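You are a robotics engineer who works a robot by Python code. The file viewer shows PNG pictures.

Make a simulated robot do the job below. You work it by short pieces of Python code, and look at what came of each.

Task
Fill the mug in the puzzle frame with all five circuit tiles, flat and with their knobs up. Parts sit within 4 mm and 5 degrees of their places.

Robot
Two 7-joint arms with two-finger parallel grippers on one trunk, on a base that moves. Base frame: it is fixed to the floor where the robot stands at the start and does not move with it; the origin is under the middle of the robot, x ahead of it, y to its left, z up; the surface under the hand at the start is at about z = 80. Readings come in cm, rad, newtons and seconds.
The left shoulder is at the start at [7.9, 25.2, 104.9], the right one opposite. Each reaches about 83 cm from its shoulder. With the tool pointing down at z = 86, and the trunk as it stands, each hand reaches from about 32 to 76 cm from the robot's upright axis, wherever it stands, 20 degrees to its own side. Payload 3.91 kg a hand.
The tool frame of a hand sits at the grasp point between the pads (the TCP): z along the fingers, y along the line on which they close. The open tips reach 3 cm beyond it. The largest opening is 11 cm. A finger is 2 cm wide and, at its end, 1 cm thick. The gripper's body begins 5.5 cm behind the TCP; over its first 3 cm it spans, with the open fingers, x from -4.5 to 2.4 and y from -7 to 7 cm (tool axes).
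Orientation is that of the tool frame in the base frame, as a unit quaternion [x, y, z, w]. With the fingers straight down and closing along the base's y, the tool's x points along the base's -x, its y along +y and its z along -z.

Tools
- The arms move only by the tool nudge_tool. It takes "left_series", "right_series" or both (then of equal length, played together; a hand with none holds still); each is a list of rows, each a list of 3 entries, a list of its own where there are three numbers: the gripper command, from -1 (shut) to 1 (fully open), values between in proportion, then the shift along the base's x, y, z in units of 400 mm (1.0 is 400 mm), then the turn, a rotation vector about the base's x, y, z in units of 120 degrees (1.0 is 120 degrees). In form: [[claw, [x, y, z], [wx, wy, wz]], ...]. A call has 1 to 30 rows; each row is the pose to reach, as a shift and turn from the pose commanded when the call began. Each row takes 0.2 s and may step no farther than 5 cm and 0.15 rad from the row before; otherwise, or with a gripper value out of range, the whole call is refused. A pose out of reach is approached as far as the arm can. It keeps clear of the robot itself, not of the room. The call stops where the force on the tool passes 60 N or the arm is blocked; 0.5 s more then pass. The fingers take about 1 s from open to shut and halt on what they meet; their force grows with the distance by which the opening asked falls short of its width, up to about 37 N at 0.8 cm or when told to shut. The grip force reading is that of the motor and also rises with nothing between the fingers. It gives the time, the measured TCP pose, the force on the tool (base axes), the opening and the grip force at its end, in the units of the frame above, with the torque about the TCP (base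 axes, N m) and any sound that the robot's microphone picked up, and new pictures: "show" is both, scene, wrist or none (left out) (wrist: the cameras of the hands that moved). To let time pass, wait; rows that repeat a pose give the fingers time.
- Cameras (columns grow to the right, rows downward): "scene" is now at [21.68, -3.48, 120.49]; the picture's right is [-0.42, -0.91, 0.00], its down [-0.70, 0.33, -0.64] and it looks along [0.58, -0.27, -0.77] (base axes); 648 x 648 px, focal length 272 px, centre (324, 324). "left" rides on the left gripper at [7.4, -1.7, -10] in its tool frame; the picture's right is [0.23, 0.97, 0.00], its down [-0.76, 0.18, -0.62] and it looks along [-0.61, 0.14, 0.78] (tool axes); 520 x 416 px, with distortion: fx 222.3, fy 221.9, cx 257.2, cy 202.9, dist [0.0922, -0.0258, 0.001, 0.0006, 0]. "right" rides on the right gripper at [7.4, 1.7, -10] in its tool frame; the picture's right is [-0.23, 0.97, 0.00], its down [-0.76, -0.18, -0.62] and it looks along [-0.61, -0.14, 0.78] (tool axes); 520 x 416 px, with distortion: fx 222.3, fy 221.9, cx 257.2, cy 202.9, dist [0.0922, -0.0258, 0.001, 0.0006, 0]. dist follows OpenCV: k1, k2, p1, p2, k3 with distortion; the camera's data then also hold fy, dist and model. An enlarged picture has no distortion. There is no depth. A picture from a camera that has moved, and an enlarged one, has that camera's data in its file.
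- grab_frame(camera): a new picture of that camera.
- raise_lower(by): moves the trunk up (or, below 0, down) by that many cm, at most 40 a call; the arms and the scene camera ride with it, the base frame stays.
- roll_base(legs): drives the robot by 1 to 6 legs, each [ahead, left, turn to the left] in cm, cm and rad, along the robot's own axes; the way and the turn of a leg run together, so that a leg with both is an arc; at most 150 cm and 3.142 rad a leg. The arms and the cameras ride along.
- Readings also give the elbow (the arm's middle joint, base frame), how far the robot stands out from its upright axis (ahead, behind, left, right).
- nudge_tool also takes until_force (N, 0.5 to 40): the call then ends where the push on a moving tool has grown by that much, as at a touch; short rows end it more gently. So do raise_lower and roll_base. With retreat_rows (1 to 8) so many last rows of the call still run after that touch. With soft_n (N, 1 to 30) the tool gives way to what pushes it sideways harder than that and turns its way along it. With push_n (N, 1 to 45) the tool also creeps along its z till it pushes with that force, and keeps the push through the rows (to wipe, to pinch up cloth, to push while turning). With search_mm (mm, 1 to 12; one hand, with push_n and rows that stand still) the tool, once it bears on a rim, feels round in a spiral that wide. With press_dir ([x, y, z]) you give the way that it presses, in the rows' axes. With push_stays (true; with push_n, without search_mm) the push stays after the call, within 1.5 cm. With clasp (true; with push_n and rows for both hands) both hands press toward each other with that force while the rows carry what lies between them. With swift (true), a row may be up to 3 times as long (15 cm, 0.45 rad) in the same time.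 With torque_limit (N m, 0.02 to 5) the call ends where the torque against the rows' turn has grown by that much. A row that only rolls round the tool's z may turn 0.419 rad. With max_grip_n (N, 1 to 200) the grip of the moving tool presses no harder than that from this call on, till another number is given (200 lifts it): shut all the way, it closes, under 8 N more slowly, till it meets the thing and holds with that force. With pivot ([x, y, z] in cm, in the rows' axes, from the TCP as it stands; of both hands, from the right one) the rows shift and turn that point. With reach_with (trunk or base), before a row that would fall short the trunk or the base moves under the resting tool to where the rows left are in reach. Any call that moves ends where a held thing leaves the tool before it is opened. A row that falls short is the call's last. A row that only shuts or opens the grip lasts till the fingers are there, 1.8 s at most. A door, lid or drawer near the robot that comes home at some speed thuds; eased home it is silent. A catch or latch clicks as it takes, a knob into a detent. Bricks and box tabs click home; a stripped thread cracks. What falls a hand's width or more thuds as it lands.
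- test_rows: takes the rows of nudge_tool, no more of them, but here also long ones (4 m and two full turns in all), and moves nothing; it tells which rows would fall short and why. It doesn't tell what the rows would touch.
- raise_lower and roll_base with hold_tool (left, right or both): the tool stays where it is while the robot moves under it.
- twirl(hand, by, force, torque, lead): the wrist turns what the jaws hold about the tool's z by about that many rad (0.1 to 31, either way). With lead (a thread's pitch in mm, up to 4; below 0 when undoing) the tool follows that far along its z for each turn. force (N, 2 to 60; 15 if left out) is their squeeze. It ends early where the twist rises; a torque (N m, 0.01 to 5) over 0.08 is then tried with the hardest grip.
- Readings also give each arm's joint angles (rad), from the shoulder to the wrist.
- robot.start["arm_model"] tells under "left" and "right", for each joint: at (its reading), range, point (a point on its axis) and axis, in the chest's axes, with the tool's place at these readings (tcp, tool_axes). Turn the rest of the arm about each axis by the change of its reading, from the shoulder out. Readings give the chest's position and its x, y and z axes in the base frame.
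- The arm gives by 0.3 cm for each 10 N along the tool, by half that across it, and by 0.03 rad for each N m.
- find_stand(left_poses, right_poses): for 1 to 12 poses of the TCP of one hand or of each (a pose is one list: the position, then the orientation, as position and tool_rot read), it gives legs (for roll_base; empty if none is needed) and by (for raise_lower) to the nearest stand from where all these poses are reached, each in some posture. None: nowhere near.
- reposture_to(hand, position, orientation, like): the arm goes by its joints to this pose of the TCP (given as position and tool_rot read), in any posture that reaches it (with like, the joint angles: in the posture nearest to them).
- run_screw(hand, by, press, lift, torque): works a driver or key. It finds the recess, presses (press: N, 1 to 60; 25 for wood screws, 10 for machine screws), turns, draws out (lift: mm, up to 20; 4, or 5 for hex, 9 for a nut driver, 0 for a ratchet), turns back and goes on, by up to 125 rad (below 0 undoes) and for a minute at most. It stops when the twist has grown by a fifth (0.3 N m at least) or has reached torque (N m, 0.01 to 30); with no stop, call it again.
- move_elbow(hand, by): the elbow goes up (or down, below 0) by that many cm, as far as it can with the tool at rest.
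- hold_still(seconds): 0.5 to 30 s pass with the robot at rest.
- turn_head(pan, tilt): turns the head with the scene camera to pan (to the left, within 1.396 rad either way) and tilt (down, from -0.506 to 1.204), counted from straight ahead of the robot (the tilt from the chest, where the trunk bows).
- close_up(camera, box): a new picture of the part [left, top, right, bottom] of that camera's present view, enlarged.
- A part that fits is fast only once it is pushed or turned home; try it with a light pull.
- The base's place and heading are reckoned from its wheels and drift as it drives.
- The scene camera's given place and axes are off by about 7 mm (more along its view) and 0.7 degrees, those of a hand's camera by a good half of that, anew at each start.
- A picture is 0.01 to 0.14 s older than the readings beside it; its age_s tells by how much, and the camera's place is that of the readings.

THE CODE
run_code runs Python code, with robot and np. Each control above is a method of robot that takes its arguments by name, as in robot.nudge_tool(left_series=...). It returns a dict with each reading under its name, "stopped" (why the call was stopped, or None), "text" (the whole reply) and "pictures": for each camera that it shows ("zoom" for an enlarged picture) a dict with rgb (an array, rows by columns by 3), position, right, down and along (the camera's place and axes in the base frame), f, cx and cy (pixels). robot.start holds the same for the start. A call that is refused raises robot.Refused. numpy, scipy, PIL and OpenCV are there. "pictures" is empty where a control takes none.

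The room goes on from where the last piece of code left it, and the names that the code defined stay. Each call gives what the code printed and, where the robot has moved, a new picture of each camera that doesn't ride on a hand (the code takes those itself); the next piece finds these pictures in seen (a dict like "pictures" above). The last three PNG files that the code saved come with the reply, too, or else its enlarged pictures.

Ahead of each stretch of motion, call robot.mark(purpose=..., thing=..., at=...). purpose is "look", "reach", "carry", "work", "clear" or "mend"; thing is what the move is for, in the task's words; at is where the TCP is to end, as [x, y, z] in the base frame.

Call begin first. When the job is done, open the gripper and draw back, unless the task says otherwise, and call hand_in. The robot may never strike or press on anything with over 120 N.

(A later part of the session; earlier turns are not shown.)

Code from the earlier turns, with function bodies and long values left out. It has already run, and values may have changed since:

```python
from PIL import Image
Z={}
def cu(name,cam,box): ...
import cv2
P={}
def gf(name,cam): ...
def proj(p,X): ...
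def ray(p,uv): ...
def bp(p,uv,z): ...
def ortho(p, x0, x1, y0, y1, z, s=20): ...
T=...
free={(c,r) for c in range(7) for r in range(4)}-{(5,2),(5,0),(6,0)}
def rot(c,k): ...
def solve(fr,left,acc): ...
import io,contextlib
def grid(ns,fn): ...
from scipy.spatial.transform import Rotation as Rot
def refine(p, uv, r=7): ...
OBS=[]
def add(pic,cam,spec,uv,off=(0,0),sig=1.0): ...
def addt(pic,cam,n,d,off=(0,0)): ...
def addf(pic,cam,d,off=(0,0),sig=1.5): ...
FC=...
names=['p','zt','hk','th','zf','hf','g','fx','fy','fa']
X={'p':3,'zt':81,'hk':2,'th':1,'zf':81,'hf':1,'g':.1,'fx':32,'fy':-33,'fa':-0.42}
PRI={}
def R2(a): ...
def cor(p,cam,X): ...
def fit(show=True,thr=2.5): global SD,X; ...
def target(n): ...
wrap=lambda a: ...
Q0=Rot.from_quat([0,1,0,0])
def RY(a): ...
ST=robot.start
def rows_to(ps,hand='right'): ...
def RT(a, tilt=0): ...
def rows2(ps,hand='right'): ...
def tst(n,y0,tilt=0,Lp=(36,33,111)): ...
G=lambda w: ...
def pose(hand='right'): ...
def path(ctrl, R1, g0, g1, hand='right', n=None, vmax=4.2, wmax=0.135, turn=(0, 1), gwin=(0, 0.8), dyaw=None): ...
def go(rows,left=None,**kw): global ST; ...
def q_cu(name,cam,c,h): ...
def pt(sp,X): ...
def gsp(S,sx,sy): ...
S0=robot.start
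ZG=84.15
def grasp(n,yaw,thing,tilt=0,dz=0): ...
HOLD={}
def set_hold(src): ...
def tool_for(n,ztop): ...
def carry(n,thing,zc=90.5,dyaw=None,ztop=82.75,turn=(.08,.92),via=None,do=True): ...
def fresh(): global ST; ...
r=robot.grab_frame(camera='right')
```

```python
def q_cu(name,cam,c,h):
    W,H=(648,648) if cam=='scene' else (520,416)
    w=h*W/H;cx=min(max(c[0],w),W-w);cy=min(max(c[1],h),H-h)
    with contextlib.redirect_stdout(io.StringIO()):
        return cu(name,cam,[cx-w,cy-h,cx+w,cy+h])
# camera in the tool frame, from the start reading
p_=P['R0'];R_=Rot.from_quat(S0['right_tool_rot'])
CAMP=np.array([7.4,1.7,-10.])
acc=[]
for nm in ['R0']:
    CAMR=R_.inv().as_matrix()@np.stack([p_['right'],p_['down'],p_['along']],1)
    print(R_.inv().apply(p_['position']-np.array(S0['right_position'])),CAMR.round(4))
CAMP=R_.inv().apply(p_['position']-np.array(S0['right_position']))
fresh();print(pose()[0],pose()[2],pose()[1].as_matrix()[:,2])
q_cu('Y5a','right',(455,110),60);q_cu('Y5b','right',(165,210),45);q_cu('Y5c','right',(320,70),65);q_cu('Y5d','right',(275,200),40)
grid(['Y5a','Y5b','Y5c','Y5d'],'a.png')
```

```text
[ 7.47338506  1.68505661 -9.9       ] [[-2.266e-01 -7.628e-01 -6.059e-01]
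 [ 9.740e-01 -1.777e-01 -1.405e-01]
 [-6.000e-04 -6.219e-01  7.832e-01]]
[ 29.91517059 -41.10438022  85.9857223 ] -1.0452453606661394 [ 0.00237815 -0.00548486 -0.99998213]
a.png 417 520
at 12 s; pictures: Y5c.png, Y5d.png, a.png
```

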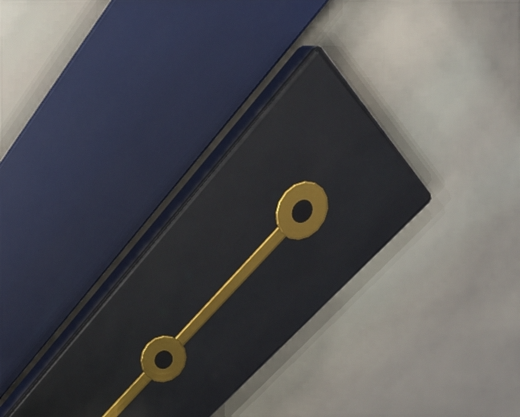

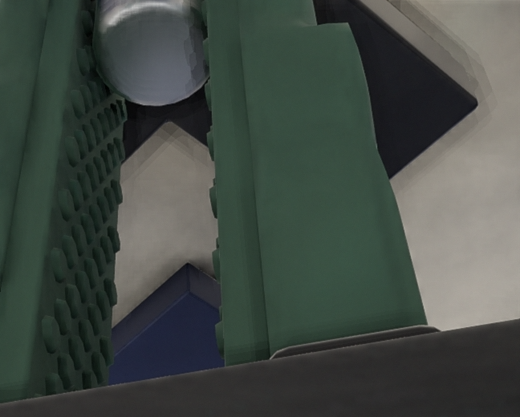

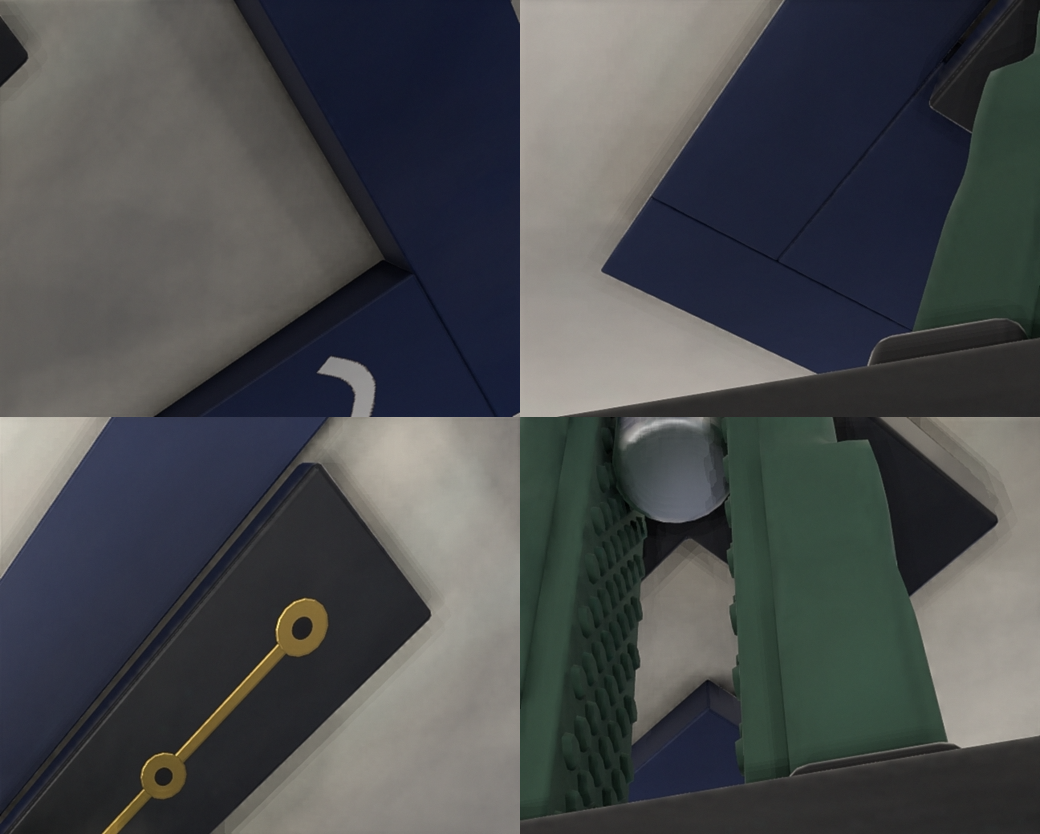

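```python
CAMP=np.array([7.4,1.7,-10.])
smp=[(P['R0'],[0.001,1,0,0]),(P['R1'],RT(-.1963).as_quat()),(P['R4'],RT(-.1964).as_quat()),(P['R2'],RT(-.2043).as_quat()),(P['R5'],RT(-1.0445).as_quat())]
CAMR=Rot.from_matrix([Rot.from_quat(q).inv().as_matrix()@np.stack([p['right'],p['down'],p['along']],1) for p,q in smp]).mean().as_matrix()
print(CAMR.T.round(4))
def tool_of(p):
    R=Rot.from_matrix(np.stack([p['right'],p['down'],p['along']],1)@CAMR.T);return p['position']-R.apply(CAMP),R
for nm in ['R0','R1','R2','R4','R5']:
    a,b=tool_of(P[nm]);print(nm,a.round(2),(b*Q0.inv()).as_rotvec().round(4))
for i,o in enumerate(OBS):
    if o[2][0]=='g':
        a,b=tool_of(P['R1'] if o[2][3]<5 else P['R0'])
        OBS[i]=(o[0],o[1],('g',tuple(a),b.as_matrix())+o[2][3:],)+o[3:]
def mom(p,cam): return cam[0]+'m%d_'%(abs(hash(tuple(p['position'])+tuple(p['along'])))%100000)
def cor(p,cam,X):
    A=np.stack([p['right'],p['down'],p['along']],1);m=mom(p,cam)
    v=np.array([X[cam+str(i)]+X.get(m+str(i),0) for i in range(6)])
    B=A@Rot.from_rotvec(v[3:]).as_matrix()
    q=dict(p);q['position']=p['position']+A@v[:3];q['right'],q['down'],q['along']=B.T
    return q
def free_mom(pic,cam):
    m=mom(Z[pic],cam)
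    for i in range(6):
        X.setdefault(m+str(i),0.);PRI[m+str(i)]=(0,(.05 if i<3 else .002) if cam!='scene' else (.03 if i<3 else .0007))
_pt2=pt
def pt(sp,X):
    w=_pt2(sp,X)
    if sp[0]=='t' and sp[1]+'tu' in X:
        n=sp[1];w[2]+=(X[n+'tu']*sp[2]+X[n+'tv']*sp[3])*3
    return w
def new_held(id_,n,z):
    t,a=target(n);X.update({id_+'x':t[0],id_+'y':t[1],id_+'a':a,id_+'dz':z-X['zt'],id_+'tu':0.,id_+'tv':0.})
    PRI[id_+'tu']=(0,.01);PRI[id_+'tv']=(0,.01)
def report(id_,n):
    t,a=target(n);d=t-[X[id_+'x'],X[id_+'y']]
    print('need xy',d.round(3),'in frame axes',(R2(-X['fa'])@d).round(3),'yaw %.4f'%wrap(a-X[id_+'a']),'top above frame top %.2f'%(X['zt']+X.get(id_+'dz',0)-X['zf']),'tilt',X.get(id_+'tu'),X.get(id_+'tv'))
    return d,wrap(a-X[id_+'a'])
FC['oBR']=(6.5,-.5,1,-1)
new_held('Yh','Y',82.75)
for pic,cam in [('Y5a','right'),('S5','scene'),('Y2b','right'),('S2','scene')]: free_mom(pic,cam)
addf('Y5a','right',{'iTL':(413,274),'iTL_':(385,260)},sig=2)
addf('Y5b','right',{'oBR':(778,261)},(520,0),sig=2)
addf('Y5d','right',{'sBL_':(188,263),'sBL':(189,294)},sig=3)
for k_,uv in {(-2,0):(302,211),(-1,0):(163.5,359)}.items(): add('Y5c','right',('t','Yh',*k_,'t'),uv,sig=1.5)
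addt('S5','scene','Yh',{(-2,0):(231.5,386),(-1,0):(342,384),(0,1):(402,290.5),'k':(489,348)})
addf('S5','scene',{'iBL':(66,466.5),'sTL':(459,196),'sTL_':(446,211)})
X['ins']=.1;PRI['ins']=(.1,.03)
_pt3=pt
def pt(sp,X):
    if sp[0]=='c':   # tile corner: id,u,v,su,sv
        _,n,u,v,su,sv=sp
        return _pt3(('t',n,u-su*X['ins']/3,v-sv*X['ins']/3,'t'),X)
    return _pt3(sp,X)
add('Y5c','right',('c','Yh',-2.5,.5,-1,1),(432,198),sig=3)
add('Y5d','right',('c','Yh',-.5,1.5,-1,1),(480,103),sig=4)
add('Y5d','right',('c','Yh',.5,.5,1,1),(170,121),sig=4)
add('Y5b','right',('c','Yh',1.5,-.5,1,-1),(930,104),(520,0),sig=4)
fit(False);print({k:round(X[k],3) for k in names+['ins','right0','right1','right2','fw','fo','fz']})
report('Yh','Y')
```

```text
[[-2.265e-01  9.740e-01 -2.000e-04]
 [-7.621e-01 -1.774e-01 -6.227e-01]
 [-6.066e-01 -1.409e-01  7.824e-01]]
R0 [ 30.64 -30.4  112.11] [ 0.0006  0.001  -0.002 ]
R1 [ 57.8  -40.81  88.85] [ 0.0003  0.0018 -0.1968]
R2 [ 57.56 -40.51  84.11] [-0.0005  0.0025 -0.2025]
R4 [ 53.49 -44.71  84.02] [ 1.00e-04 -3.00e-04 -1.97e-01]
R5 [ 29.87 -41.04  85.88] [-0.0027 -0.0045 -1.0452]
rms 0.3895971848076238
{'p': np.float64(2.998), 'zt': np.float64(80.837), 'hk': np.float64(1.685), 'th': np.float64(0.979), 'zf': np.float64(81.153), 'hf': np.float64(0.737), 'g': np.float64(0.021), 'fx': np.float64(33.38), 'fy': np.float64(-32.79), 'fa': np.float64(-1.984), 'ins': np.float64(0.092), 'right0': np.float64(0.142), 'right1': np.float64(0.494), 'right2': np.float64(0.534), 'fw': np.float64(0.923), 'fo': np.float64(0.075), 'fz': np.float64(2.999)}
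need xy [ 0.041 -0.2  ] in frame axes [0.166 0.118] yaw 0.0006 top above frame top 1.63 tilt 0.001445639552692678 -0.002023134448238208
at 12 s; pictures: none, as the robot has not moved
```

```python
def lower(id_,n,thing,extra=.12,force=4):
    d,da=report(id_,n);fresh();p0,R0,_=pose()
    h=X['zt']+X[id_+'dz']-(X['zf']+.03)+extra
    kn=np.array([X[id_+'x'],X[id_+'y']])-p0[:2]
    d=d+kn-R2(da)@kn
    zs=[min(.35,h-1.1),h-1.0,h-.72,h-.46,h-.22,h]
    rows=[[-1.,[d[0]/40,d[1]/40,-z/40],[0,0,da/np.radians(120)]] for z in zs]
    robot.mark(purpose='carry',thing=thing,at=[float(v) for v in p0+[*d,-h]])
    go(rows,until_force=force);fresh();print('went',(pose()[0]-p0).round(2),'planned',d.round(2),-round(h,2))
lower('Yh','Y','black circuit tile')
gf('R6','right');q_cu('Y6','right',(290,110),110);q_cu('S6','scene',(490,355),54)
```

```text
need xy [ 0.041 -0.2  ] in frame axes [0.166 0.118] yaw 0.0006 top above frame top 1.63 tilt 0.001445639552692678 -0.002023134448238208
t 13.1 stopped stopped in row 4 (right hand): the force on the tool changed by as much as was asked; the commanded pose now lies on the row's line, as far along as the tool got pos [ 29.93 -41.44  85.38] yaw -1.0445 z-axis [ 2.7e-03  7.0e-04 -1.0e+00] F [-0.3, 0.8, 1.0] Tq [0.02, 0.01, 0.0] open 1.31 grip 14.0 q [2.283, 1.778, -1.709, 2.452, -1.593, 1.587, -1.421] elbow [4.09, -58.28, 103.89]
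went [ 0.11 -0.43 -0.43] planned [ 0.04 -0.2 ] -1.72
R6 {'position': array([ 27.71, -34.19,  95.43]), 'right': array([0.9566, 0.2913, 0.0029]), 'down': array([ 0.2257, -0.7474,  0.6248]), 'along': array([ 0.1842, -0.5971, -0.7807]), 'f': 222.3, 'cx': 257.2, 'cy': 202.9, 'fy': 221.9, 'dist': array([ 0.0922, -0.0258,  0.001 ,  0.0006,  0.    ]), 'model': 'radial', 'age_s': 0.02}
at 13 s; pictures: scene, R6.png, Y6.png, S6.png
```

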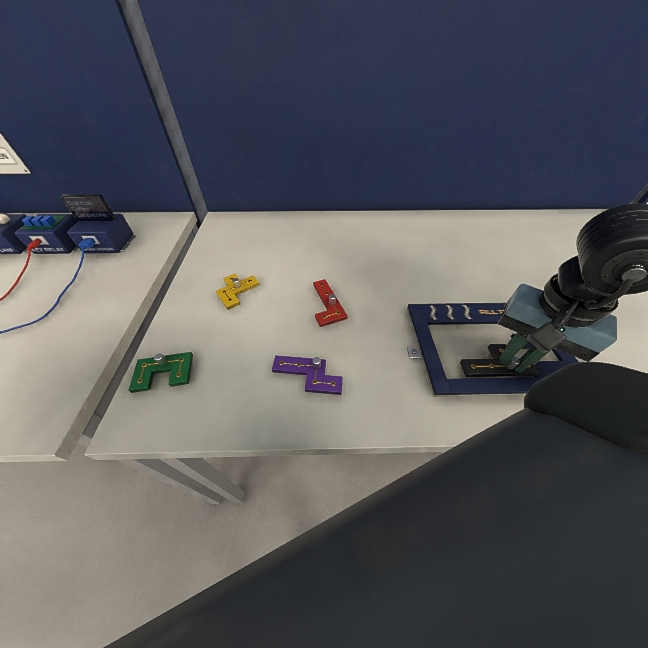

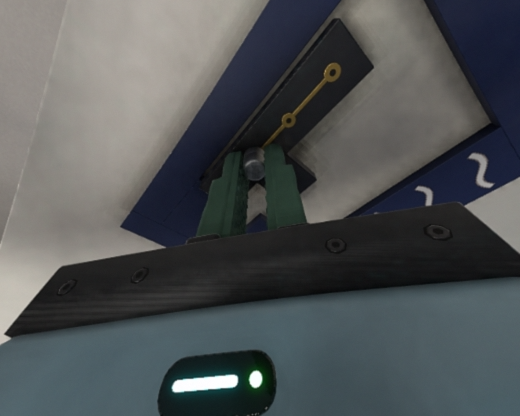

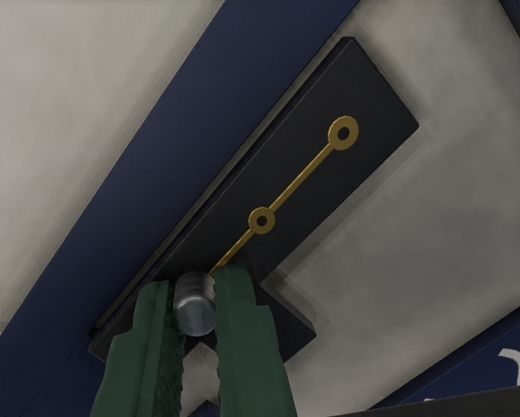

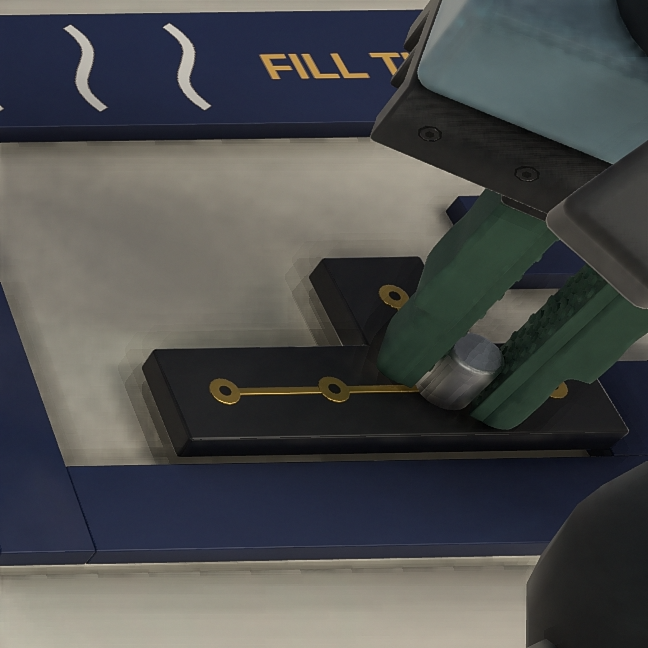

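```python
print(ST['text'])
q_cu('Y6a','right',(455,110),60);q_cu('Y6b','right',(165,210),45);q_cu('Y6c','right',(320,70),65);q_cu('Y6d','right',(275,200),40)
grid(['Y6a','Y6b','Y6c','Y6d'],'a.png')
q_cu('S6b','scene',(525,368),25)
```

```text
time: 13.1
left_position: [36.06, 32.9, 111.03]
left_tool_rot: [0.0, 1.0, 0.0, 0.0]
left_wrist_force: [0.1, -0.5, 0.1]
left_ft_torque: [0.02, 0.01, -0.01]
left_opening: 11.01
left_gripper_force: 0.1
left_joint angles: [2.868, 1.169, -1.56, 2.049, 2.173, -2.012, 1.023]
left_elbow: [19.65, 54.63, 115.35]
right_position: [29.93, -41.44, 85.38]
right_tool_rot: [0.499, 0.867, 0.001, 0.001]
right_wrist_force: [-0.3, 0.8, 1.0]
right_ft_torque: [0.02, 0.01, 0.0]
right_opening: 1.31
right_gripper_force: 14.0
right_joint angles: [2.283, 1.778, -1.709, 2.452, -1.593, 1.587, -1.421]
right_elbow: [4.09, -58.28, 103.89]
right joints allow a turn about the tool's z of: [4.363, -1.571]
trunk travel left (down, up): [-31.0, 20.4]
robot x, y, heading: [0.14, -0.03, 0.001]
stands out: [41.1, 31.4, 61.5, 65.2]
chest position: [6.12, 0.03, 106.01]
chest axes: [[0.8381, -0.0001, -0.5456], [0.0, 1.0, -0.0002], [0.5456, 0.0002, 0.8381]]
head pan, tilt: [-0.438, 0.876]
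stopped in row 4 (right hand): the force on the tool changed by as much as was asked; the commanded pose now lies on the row's line, as far along as the tool got
a.png 417 520
at 13 s; pictures: Y6d.png, a.png, S6b.png
```

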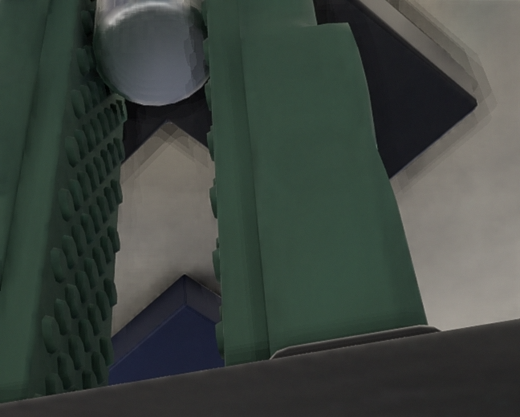

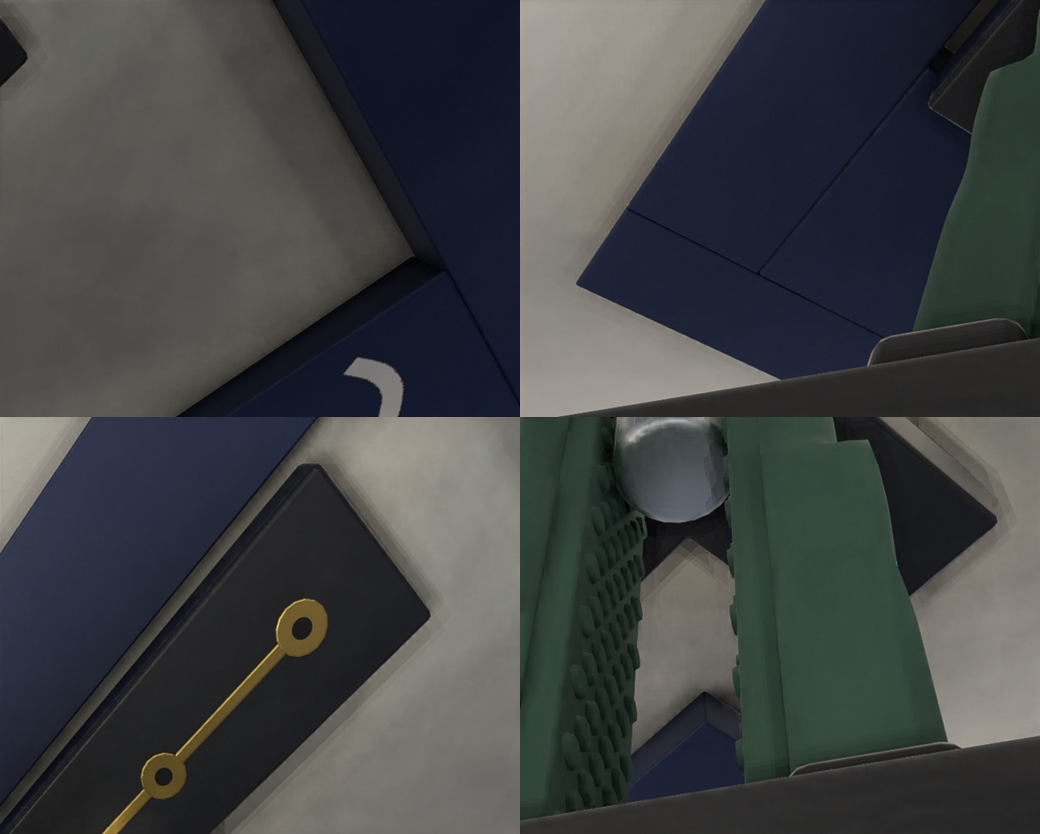

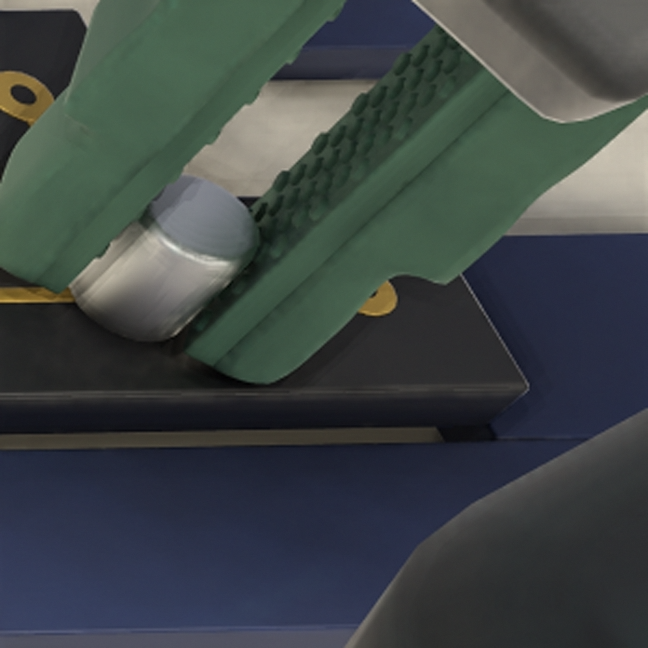

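```python
def free_mom(pic,cam):
    m=mom(Z[pic],cam)
    for i in range(6):
        X.setdefault(m+str(i),0.);PRI[m+str(i)]=(0,(.09 if i<3 else .003) if cam!='scene' else (.03 if i<3 else .0007))
new_held('Yi','Y',82.2)
for pic,cam in [('Y5a','right'),('Y6a','right'),('S6','scene'),('Y2b','right'),('Rf1','right'),('Y1','right')]: free_mom(pic,cam)
# fingertip points ride with the camera: drop the hand-camera ones from moments that are now free
OBS[:]=[o for o in OBS if not(o[2][0]=='g')]
for k_ in ['fw','fo','fz','fxo']: X.pop(k_,None);PRI.pop(k_,None)
addf('Y6a','right',{'iTL':(447,271),'iTL_':(416,257)},sig=2)
addf('Y6b','right',{'oBR':(759,273),'bBL':(926,67)},(520,0),sig=2)
addf('Y6d','right',{'sBL_':(185,274),'sBL':(185,306)},sig=3)
for k_,uv in {(-2,0):(302,211),(-1,0):(163.5,359)}.items(): add('Y6c','right',('t','Yi',*k_,'t'),uv,sig=1.5)
addt('S6','scene','Yi',{(-2,0):(224.5,390.5),(-1,0):(333.5,389),(0,1):(393.5,296.5),'k':(478,354)})
addf('S6','scene',{'iBL':(66,466.5),'sTL':(459,196),'sTL_':(446,211)})
addf('S6b','scene',{'bBL':(496,439)},sig=4)
add('S6b','scene',('c','Yi',1.5,-.5,1,-1),(530,388),sig=4)
add('Y6c','right',('c','Yi',-2.5,.5,-1,1),(432,198),sig=3)
add('Y6d','right',('c','Yi',-.5,1.5,-1,1),(480,103),sig=4)
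add('Y6d','right',('c','Yi',.5,.5,1,1),(170,121),sig=4)
add('Y6b','right',('c','Yi',1.5,-.5,1,-1),(929,105),(520,0),sig=4)
fit(False);print({k:float(round(X[k],3)) for k in names+['ins','right0','right1','right2']})
report('Yh','Y');report('Yi','Y');print(SD['Yix'],SD['Yiy'],SD['Yidz'])
```

```text
rms 0.39100207708517015
{'p': 2.993, 'zt': 80.895, 'hk': 1.689, 'th': 0.975, 'zf': 81.253, 'hf': 0.733, 'g': 0.022, 'fx': 33.311, 'fy': -32.744, 'fa': -1.983, 'ins': 0.084, 'right0': 0.162, 'right1': 0.454, 'right2': 0.473}
need xy [ 0.036 -0.201] in frame axes [0.17  0.113] yaw 0.0009 top above frame top 1.63 tilt 0.0012882886914336942 -0.0022119472477191643
need xy [-0.108  0.078] in frame axes [-0.028 -0.13 ] yaw 0.0035 top above frame top 0.98 tilt 0.0012252514075053904 -0.0003591560707083541
0.11864810255992161 0.1161400109064412 0.07483461609877384
at 13 s; pictures: none, as the robot has not moved
```

```python
def outline(cells):
    S=set(cells);E={}
    for x,y in S:
        for d,a,b in [((0,-1),(-.5,-.5),(.5,-.5)),((1,0),(.5,-.5),(.5,.5)),((0,1),(.5,.5),(-.5,.5)),((-1,0),(-.5,.5),(-.5,-.5))]:
            if (x+d[0],y+d[1]) not in S: E[(x+a[0],y+a[1])]=((x+b[0],y+b[1]),d)
    loops=[]
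    while E:
        s=next(iter(E));seq=[];c=s
        while c in E:
            nx,d=E.pop(c);seq.append((c,d));c=nx
        loops.append([(c,(d[0]+seq[i-1][1][0],d[1]+seq[i-1][1][1])) for i,(c,d) in enumerate(seq) if d!=seq[i-1][1]])
    return loops
def overlay(pic,cam,ids,sc=2,gam=.6):
    p=Z[pic];c=cor(p,cam,X)
    im=(255*(p['rgb']/255.)**gam).astype(np.uint8);im=cv2.resize(im,None,fx=sc,fy=sc,interpolation=cv2.INTER_CUBIC)
    def poly(W,col):
        W=np.array(W);W=np.vstack([W,W[:1]])
        for a,b in zip(W[:-1],W[1:]):
            n=max(2,int(np.linalg.norm(a-b)/.1));Q=a+(b-a)*np.linspace(0,1,n)[:,None]
            Q=Q[(Q-c['position'])@c['along']>1]
            for u in (proj(c,Q)+.5)*sc-.5:
                if abs(u).max()<5000: cv2.circle(im,(int(round(u[0])),int(round(u[1]))),1,col,-1)
    for lp in outline(free):
        poly([pt(('f',*q,*s,'t'),X) for q,s in lp],(255,60,60))
    for id_ in ids:
        for lp in outline(T[id_[0]]):
            W=np.array([pt(('c',id_,*q,*s),X) for q,s in lp]);poly(W,(0,255,0));poly(W-[0,0,X['th']],(0,220,255))
    return im
q_cu('Y6e','right',(208,180),22)
Image.fromarray(np.hstack([overlay('Y6e','right',[]),overlay('Y6e','right',['Yi'])])).save('a.png')
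Image.fromarray(overlay('S6b','scene',['Yi'])).save('b.png')
Image.fromarray(overlay('S6','scene',['Yi'])).save('c.png')
```

```text
at 13 s; pictures: Y6e.png, b.png, c.png
```

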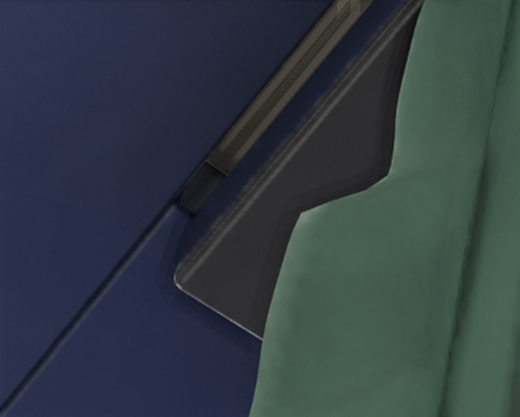

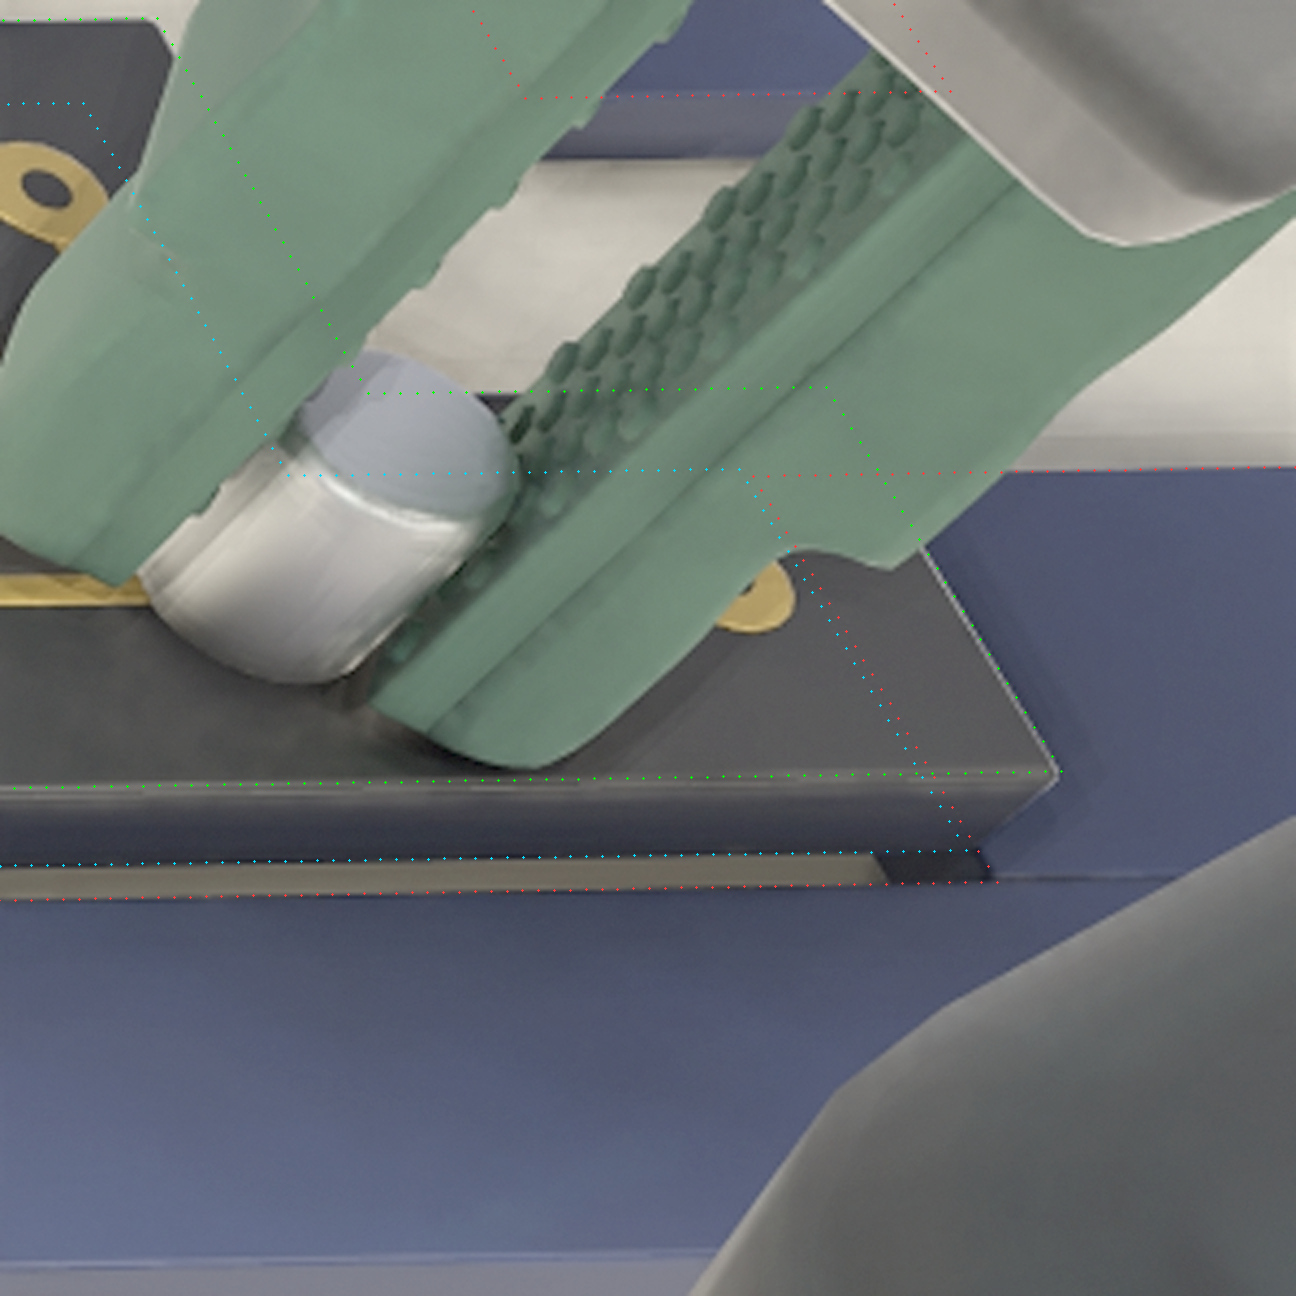

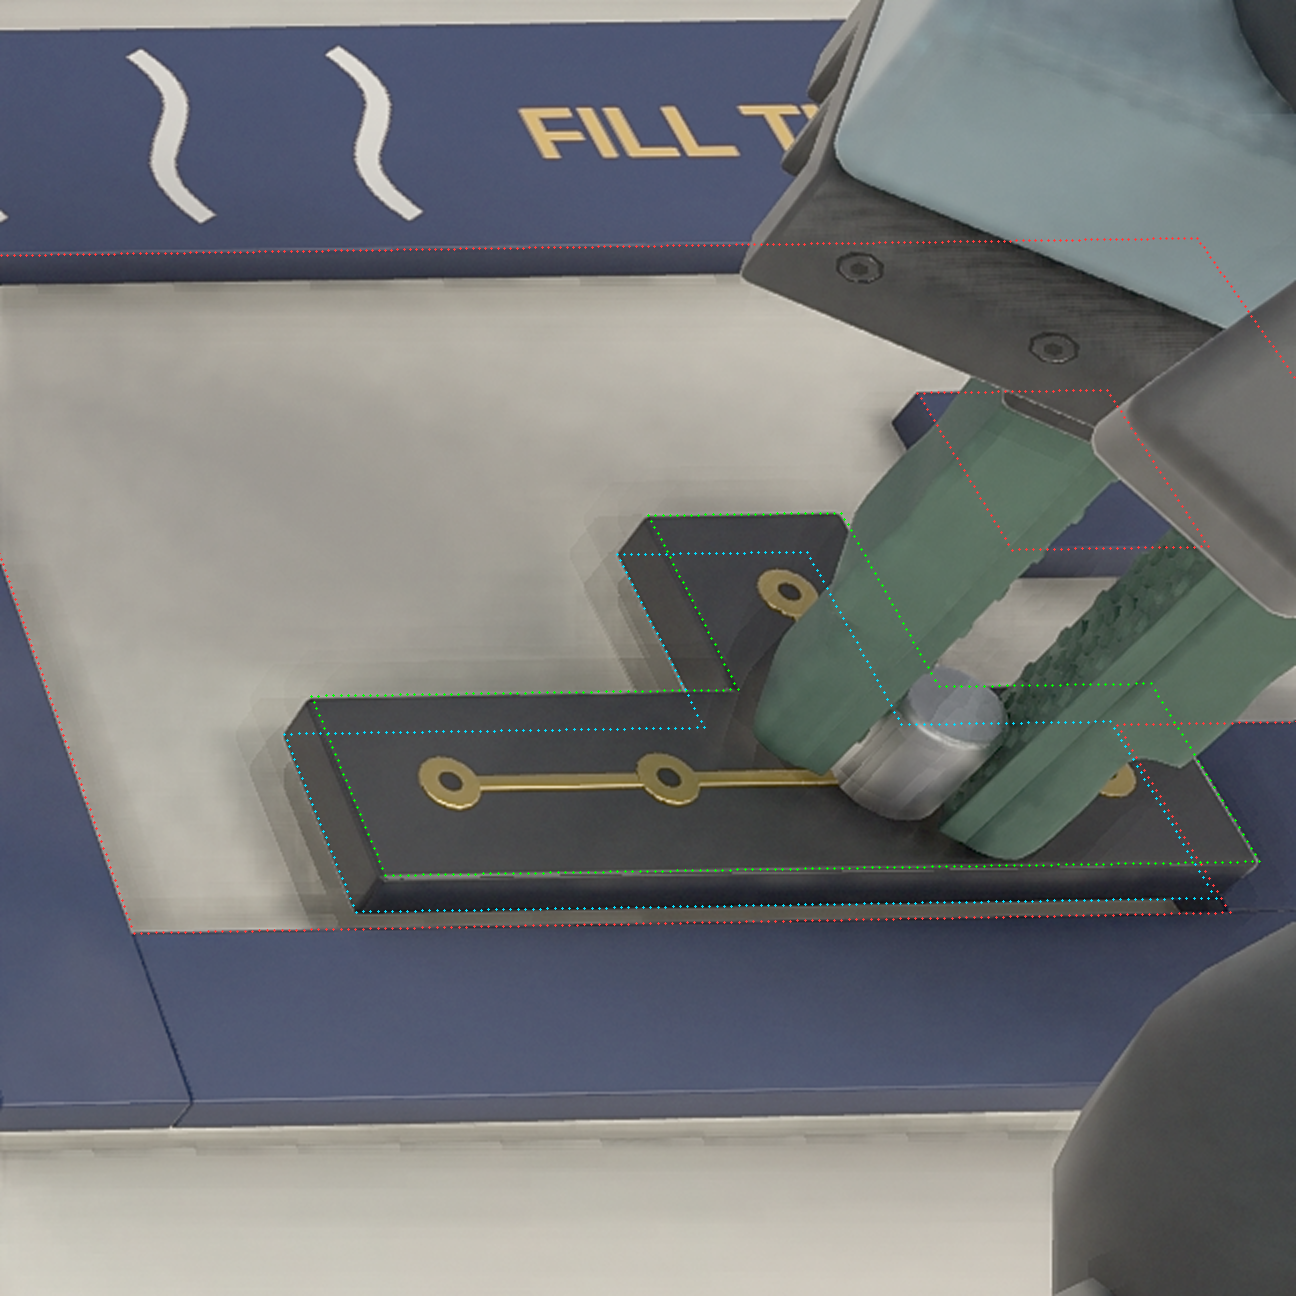

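```python
def seat(duv,da,zs,thing,purpose='carry',force=4,**kw):
    fresh();p0=pose()[0];d=R2(X['fa'])@np.array(duv)
    rows=[[-1.,[d[0]/40,d[1]/40,-z/40],[0,0,da/np.radians(120)]] for z in zs]
    robot.mark(purpose=purpose,thing=thing,at=[float(v) for v in p0+[*d,-zs[-1]]])
    go(rows,until_force=force,**kw);fresh();w=pose()[0]-p0;print('went',(R2(-X['fa'])@w[:2]).round(2),w[2].round(2))
seat([-.08,-.10],.0035,[-.04,.05,.25,.5,.75,.92],'black circuit tile')
q_cu('Y7a','right',(455,110),60);q_cu('Y7b','right',(165,210),45);q_cu('Y7c','right',(320,70),65);q_cu('Y7d','right',(275,200),40)
grid(['Y7a','Y7b','Y7c','Y7d'],'a.png');q_cu('S7','scene',(490,355),54)
```

```text
t 15.0 stopped stopped in row 6 (right hand): the force on the tool changed by as much as was asked; the commanded pose now lies on the row's line, as far along as the tool got pos [ 29.9  -41.23  84.76] yaw -1.0472 z-axis [ 0.0025 -0.0037 -1.    ] F [1.0, -0.8, 0.7] Tq [0.04, -0.02, -0.02] open 1.31 grip 14.0 q [2.264, 1.775, -1.721, 2.457, -1.616, 1.564, -1.414] elbow [3.9, -58.56, 103.95]
went [-0.14 -0.08] -0.82
a.png 417 520
at 15 s; pictures: scene, Y7d.png, a.png, S7.png
```

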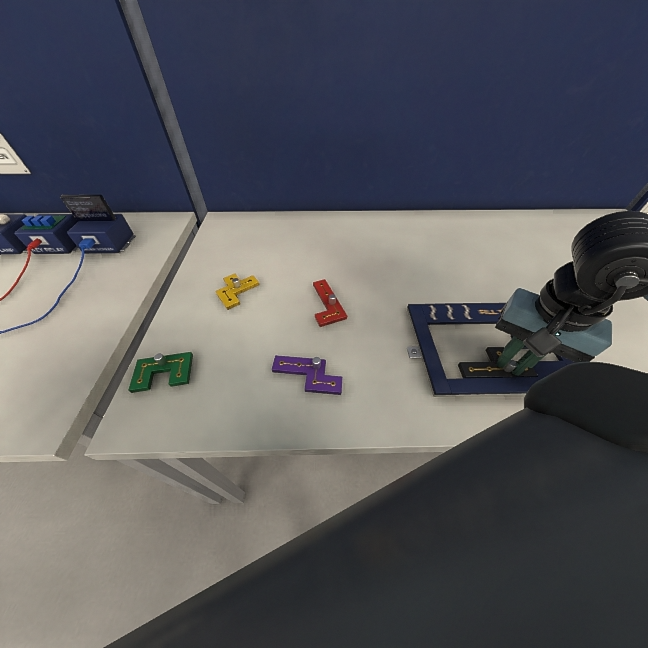

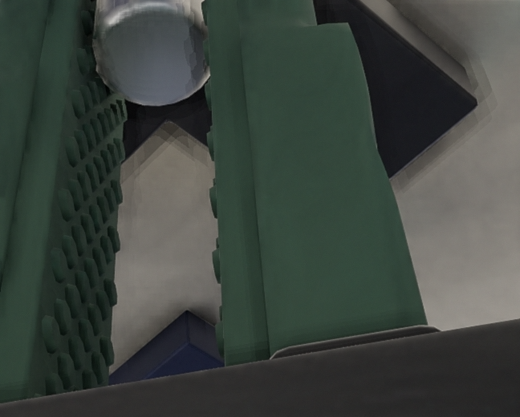

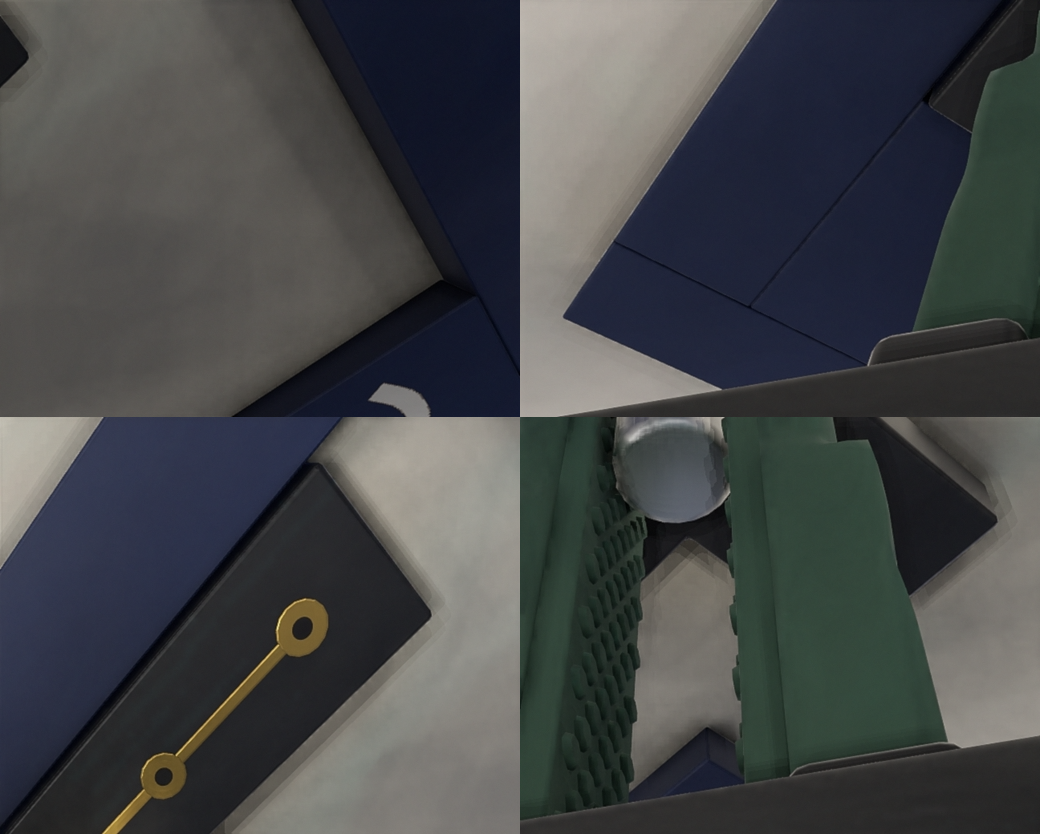

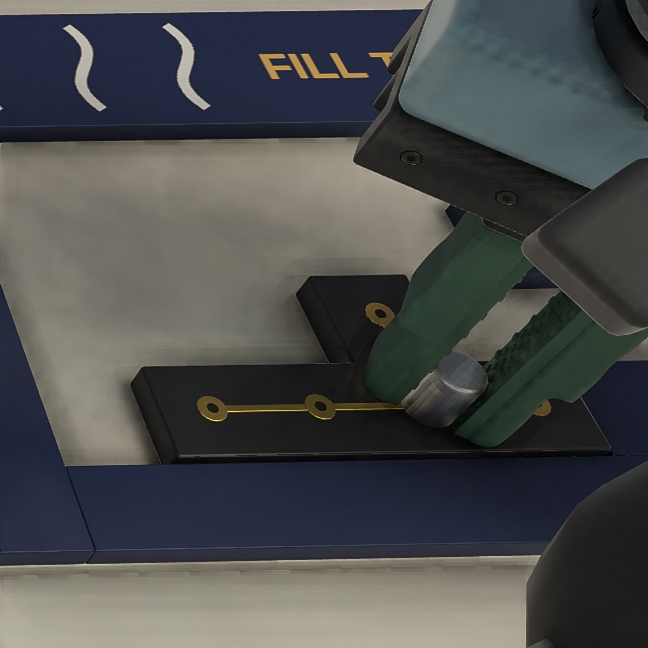

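```python
new_held('Yj','Y',81.45)
for pic,cam in [('Y7a','right'),('S7','scene')]: free_mom(pic,cam)
addf('Y7a','right',{'iTL':(478,297),'iTL_':(443,280)},sig=2)
addf('Y7b','right',{'oBR':(750,306),'bBL':(922,101)},(520,0),sig=2)
addf('Y7d','right',{'sBL_':(187,310),'sBL':(189,343)},sig=3)
for k_,uv in {(-2,0):(302,211),(-1,0):(163.5,359)}.items(): add('Y7c','right',('t','Yj',*k_,'t'),uv,sig=1.5)
addt('S7','scene','Yj',{(-2,0):(212,408.5),(-1,0):(320,406.5),(0,1):(379.5,313.5),'k':(463,371)})
addf('S7','scene',{'iBL':(66,466.5),'sTL_':(446,211)})
add('Y7c','right',('c','Yj',-2.5,.5,-1,1),(432,198),sig=3)
add('Y7d','right',('c','Yj',-.5,1.5,-1,1),(480,103),sig=4)
add('Y7d','right',('c','Yj',.5,.5,1,1),(170,121),sig=4)
add('Y7b','right',('c','Yj',1.5,-.5,1,-1),(929,105),(520,0),sig=4)
fit(False);print({k:float(round(X[k],3)) for k in names+['ins','right0','right1','right2']})
report('Yi','Y');report('Yj','Y')
for n in 'LNUF': print(n,[round(X[n+k],3) for k in 'xya'])
```

```text
rms 0.39436925062525074
{'p': 2.993, 'zt': 80.9, 'hk': 1.695, 'th': 0.974, 'zf': 81.262, 'hf': 0.738, 'g': 0.023, 'fx': 33.301, 'fy': -32.773, 'fa': -1.983, 'ins': 0.083, 'right0': 0.134, 'right1': 0.454, 'right2': 0.469}
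need xy [-0.106  0.075] in frame axes [-0.026 -0.127] yaw 0.0035 top above frame top 0.98 tilt 0.0010400418966631686 -0.000294674176306648
need xy [-0.032 -0.058] in frame axes [ 0.066 -0.006] yaw 0.0001 top above frame top 0.28 tilt 0.004026415339973656 -0.0017204007571725362
L [np.float64(56.14), np.float64(-21.67), np.float64(-1.627)]
N [np.float64(43.785), np.float64(-12.71), np.float64(-2.103)]
U [np.float64(55.368), np.float64(10.672), np.float64(-1.818)]
F [np.float64(69.176), np.float64(-5.311), np.float64(-1.373)]
at 15 s; pictures: none, as the robot has not moved
```

```python
def fresh():
    global ST
    r=robot.grab_frame(camera='right');a,R=tool_of(r['pictures']['right'])
    if not ST.get('fused'):
        ST=dict(ST);ST['fused']=True
        ST['right_position']=(np.array(ST['right_position'])+a)/2
        ST['right_tool_rot']=Rot.concatenate([R,Rot.from_quat(ST['right_tool_rot'])]).mean().as_quat()
def release(thing,duv=None):
    fresh();p0=pose()[0]
    if duv is not None:
        d=R2(X['fa'])@np.array(duv);s_=[d[0]/40,d[1]/40,0]
        robot.mark(purpose='work',thing=thing,at=[float(v) for v in p0+[*d,0]])
        go([[-1.,[v*.6 for v in s_],[0,0,0]],[-1.,s_,[0,0,0]]]);fresh();p0=pose()[0]
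    robot.mark(purpose='clear',thing=thing,at=[float(v) for v in p0])
    go([[G(3.6),[0,0,0],[0,0,0]]]);fresh()
def reach(n,yaw,thing,tilt=0,zc=91.5,do=True):
    p0=pose()[0];R=RT(yaw,tilt)
    p=np.array([X[n+'x'],X[n+'y'],ZG-3+np.sin(tilt)*.8])-3*R.as_matrix()[:,2]
    rows=path([[p0[0],p0[1],zc-3],[p0[0],p0[1],zc],[p[0],p[1],zc],[p[0],p[1],zc-3],p],R,G(3.6),G(3.6),vmax=3.8,turn=(.1,.85))
    txt=robot.test_rows(right_series=rows)['text'];print(len(rows),txt,p)
    print([tuple(np.round(np.r_[np.array(r[1])*40+p0,r[2][2]*2.094],1).tolist()) for r in rows])
    if do and 'every row' in txt:
        robot.mark(purpose='reach',thing=thing,at=[float(v) for v in p]);go(rows);fresh()
    return rows
release('black circuit tile',[.08,-.02])
_=reach('L',-1.3,'red circuit tile',do=False)
q_cu('S8','scene',(490,355),54)
```

```text
t 15.5 stopped None pos [ 29.86 -41.28  84.76] yaw -1.0472 z-axis [ 4.5e-03 -3.0e-04 -1.0e+00] F [0.3, 0.6, -1.5] Tq [0.03, 0.01, 0.01] open 1.31 grip 13.2 q [2.264, 1.778, -1.719, 2.457, -1.616, 1.564, -1.417] elbow [3.89, -58.47, 103.92]
t 16.1 stopped None pos [ 29.79 -41.51  84.78] yaw -1.0472 z-axis [ 0.0017 -0.001  -1.    ] F [-0.8, -0.1, -0.4] Tq [0.0, 0.0, 0.01] open 3.64 grip 0.1 q [2.262, 1.777, -1.719, 2.457, -1.616, 1.564, -1.417] elbow [4.27, -58.18, 103.91]
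left_mean force: [-0.11, -0.06, -0.29]
right_mean force: [-0.03, 0.68, 0.02]
14 every row is in reach [ 56.14002214 -21.66955815  84.15      ]
[(29.8, -41.4, 86.0, 0.0), (29.8, -41.4, 88.8, 0.0), (31.5, -40.1, 90.9, -0.0), (34.4, -37.9, 91.3, -0.1), (37.4, -35.8, 91.4, -0.1), (40.3, -33.6, 91.5, -0.1), (43.2, -31.4, 91.5, -0.1), (46.1, -29.2, 91.5, -0.2), (49.1, -27.0, 91.4, -0.2), (52.0, -24.8, 91.2, -0.2), (54.9, -22.6, 90.8, -0.2), (56.1, -21.7, 88.2, -0.3), (56.1, -21.7, 85.4, -0.3), (56.1, -21.7, 84.2, -0.3)]
at 16 s; pictures: scene, S8.png
```

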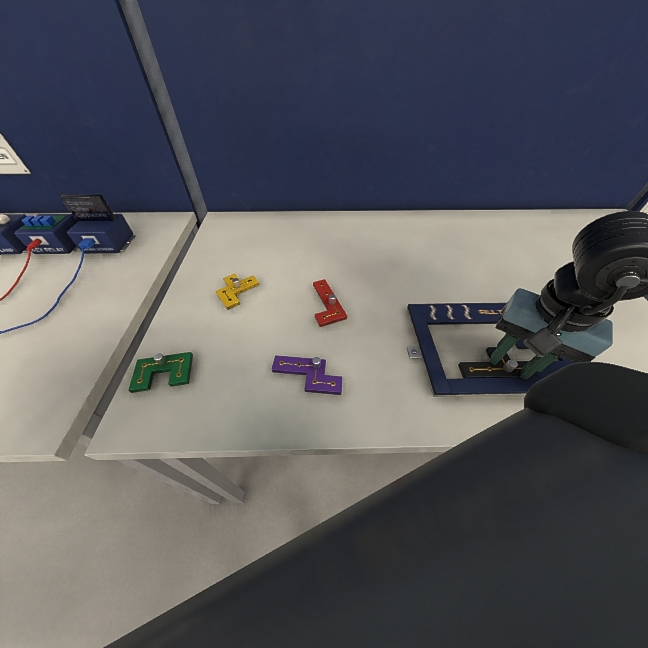

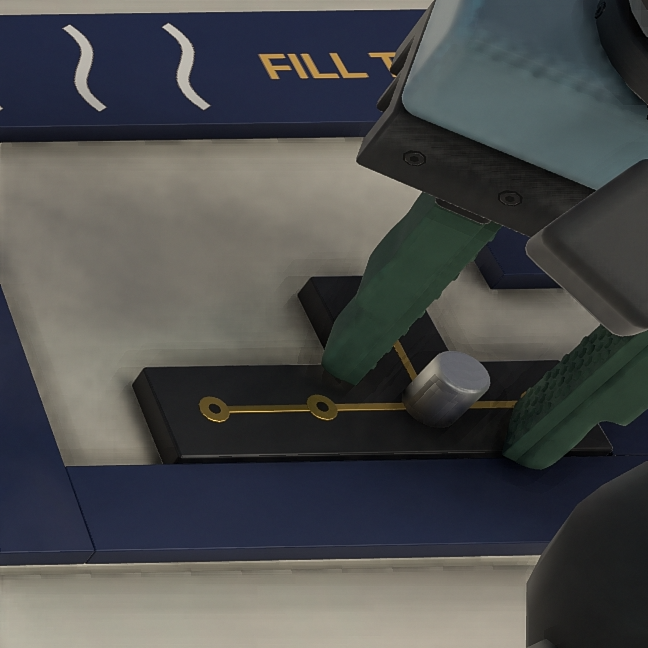

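```python
_=reach('L',-1.3,'red circuit tile')
print(pose()[0],pose()[2])
q_cu('L1','right',(265,125),110);q_cu('S9','scene',(330,295),54)
```

```text
14 every row is in reach [ 56.14002214 -21.66955815  84.15      ]
[(29.8, -41.4, 86.0, 0.0), (29.8, -41.4, 88.8, 0.0), (31.5, -40.1, 90.9, -0.0), (34.4, -37.9, 91.3, -0.1), (37.4, -35.8, 91.4, -0.1), (40.3, -33.6, 91.5, -0.1), (43.2, -31.4, 91.5, -0.1), (46.1, -29.2, 91.5, -0.2), (49.1, -27.0, 91.4, -0.2), (52.0, -24.8, 91.2, -0.2), (54.9, -22.6, 90.8, -0.2), (56.1, -21.7, 88.2, -0.3), (56.1, -21.7, 85.4, -0.3), (56.1, -21.7, 84.2, -0.3)]
t 19.5 stopped None pos [ 56.09 -21.76  84.06] yaw -1.2942 z-axis [ 4.0e-04 -2.8e-03 -1.0e+00] F [0.7, 0.1, 0.0] Tq [0.03, 0.0, 0.03] open 3.64 grip 0.1 q [2.178, 0.7, -1.662, 1.628, -1.553, 1.499, -0.92] elbow [35.4, -44.45, 105.46]
[ 56.12444345 -21.71140852  84.04585636] -1.2953765375643445
at 20 s; pictures: scene, L1.png, S9.png
```

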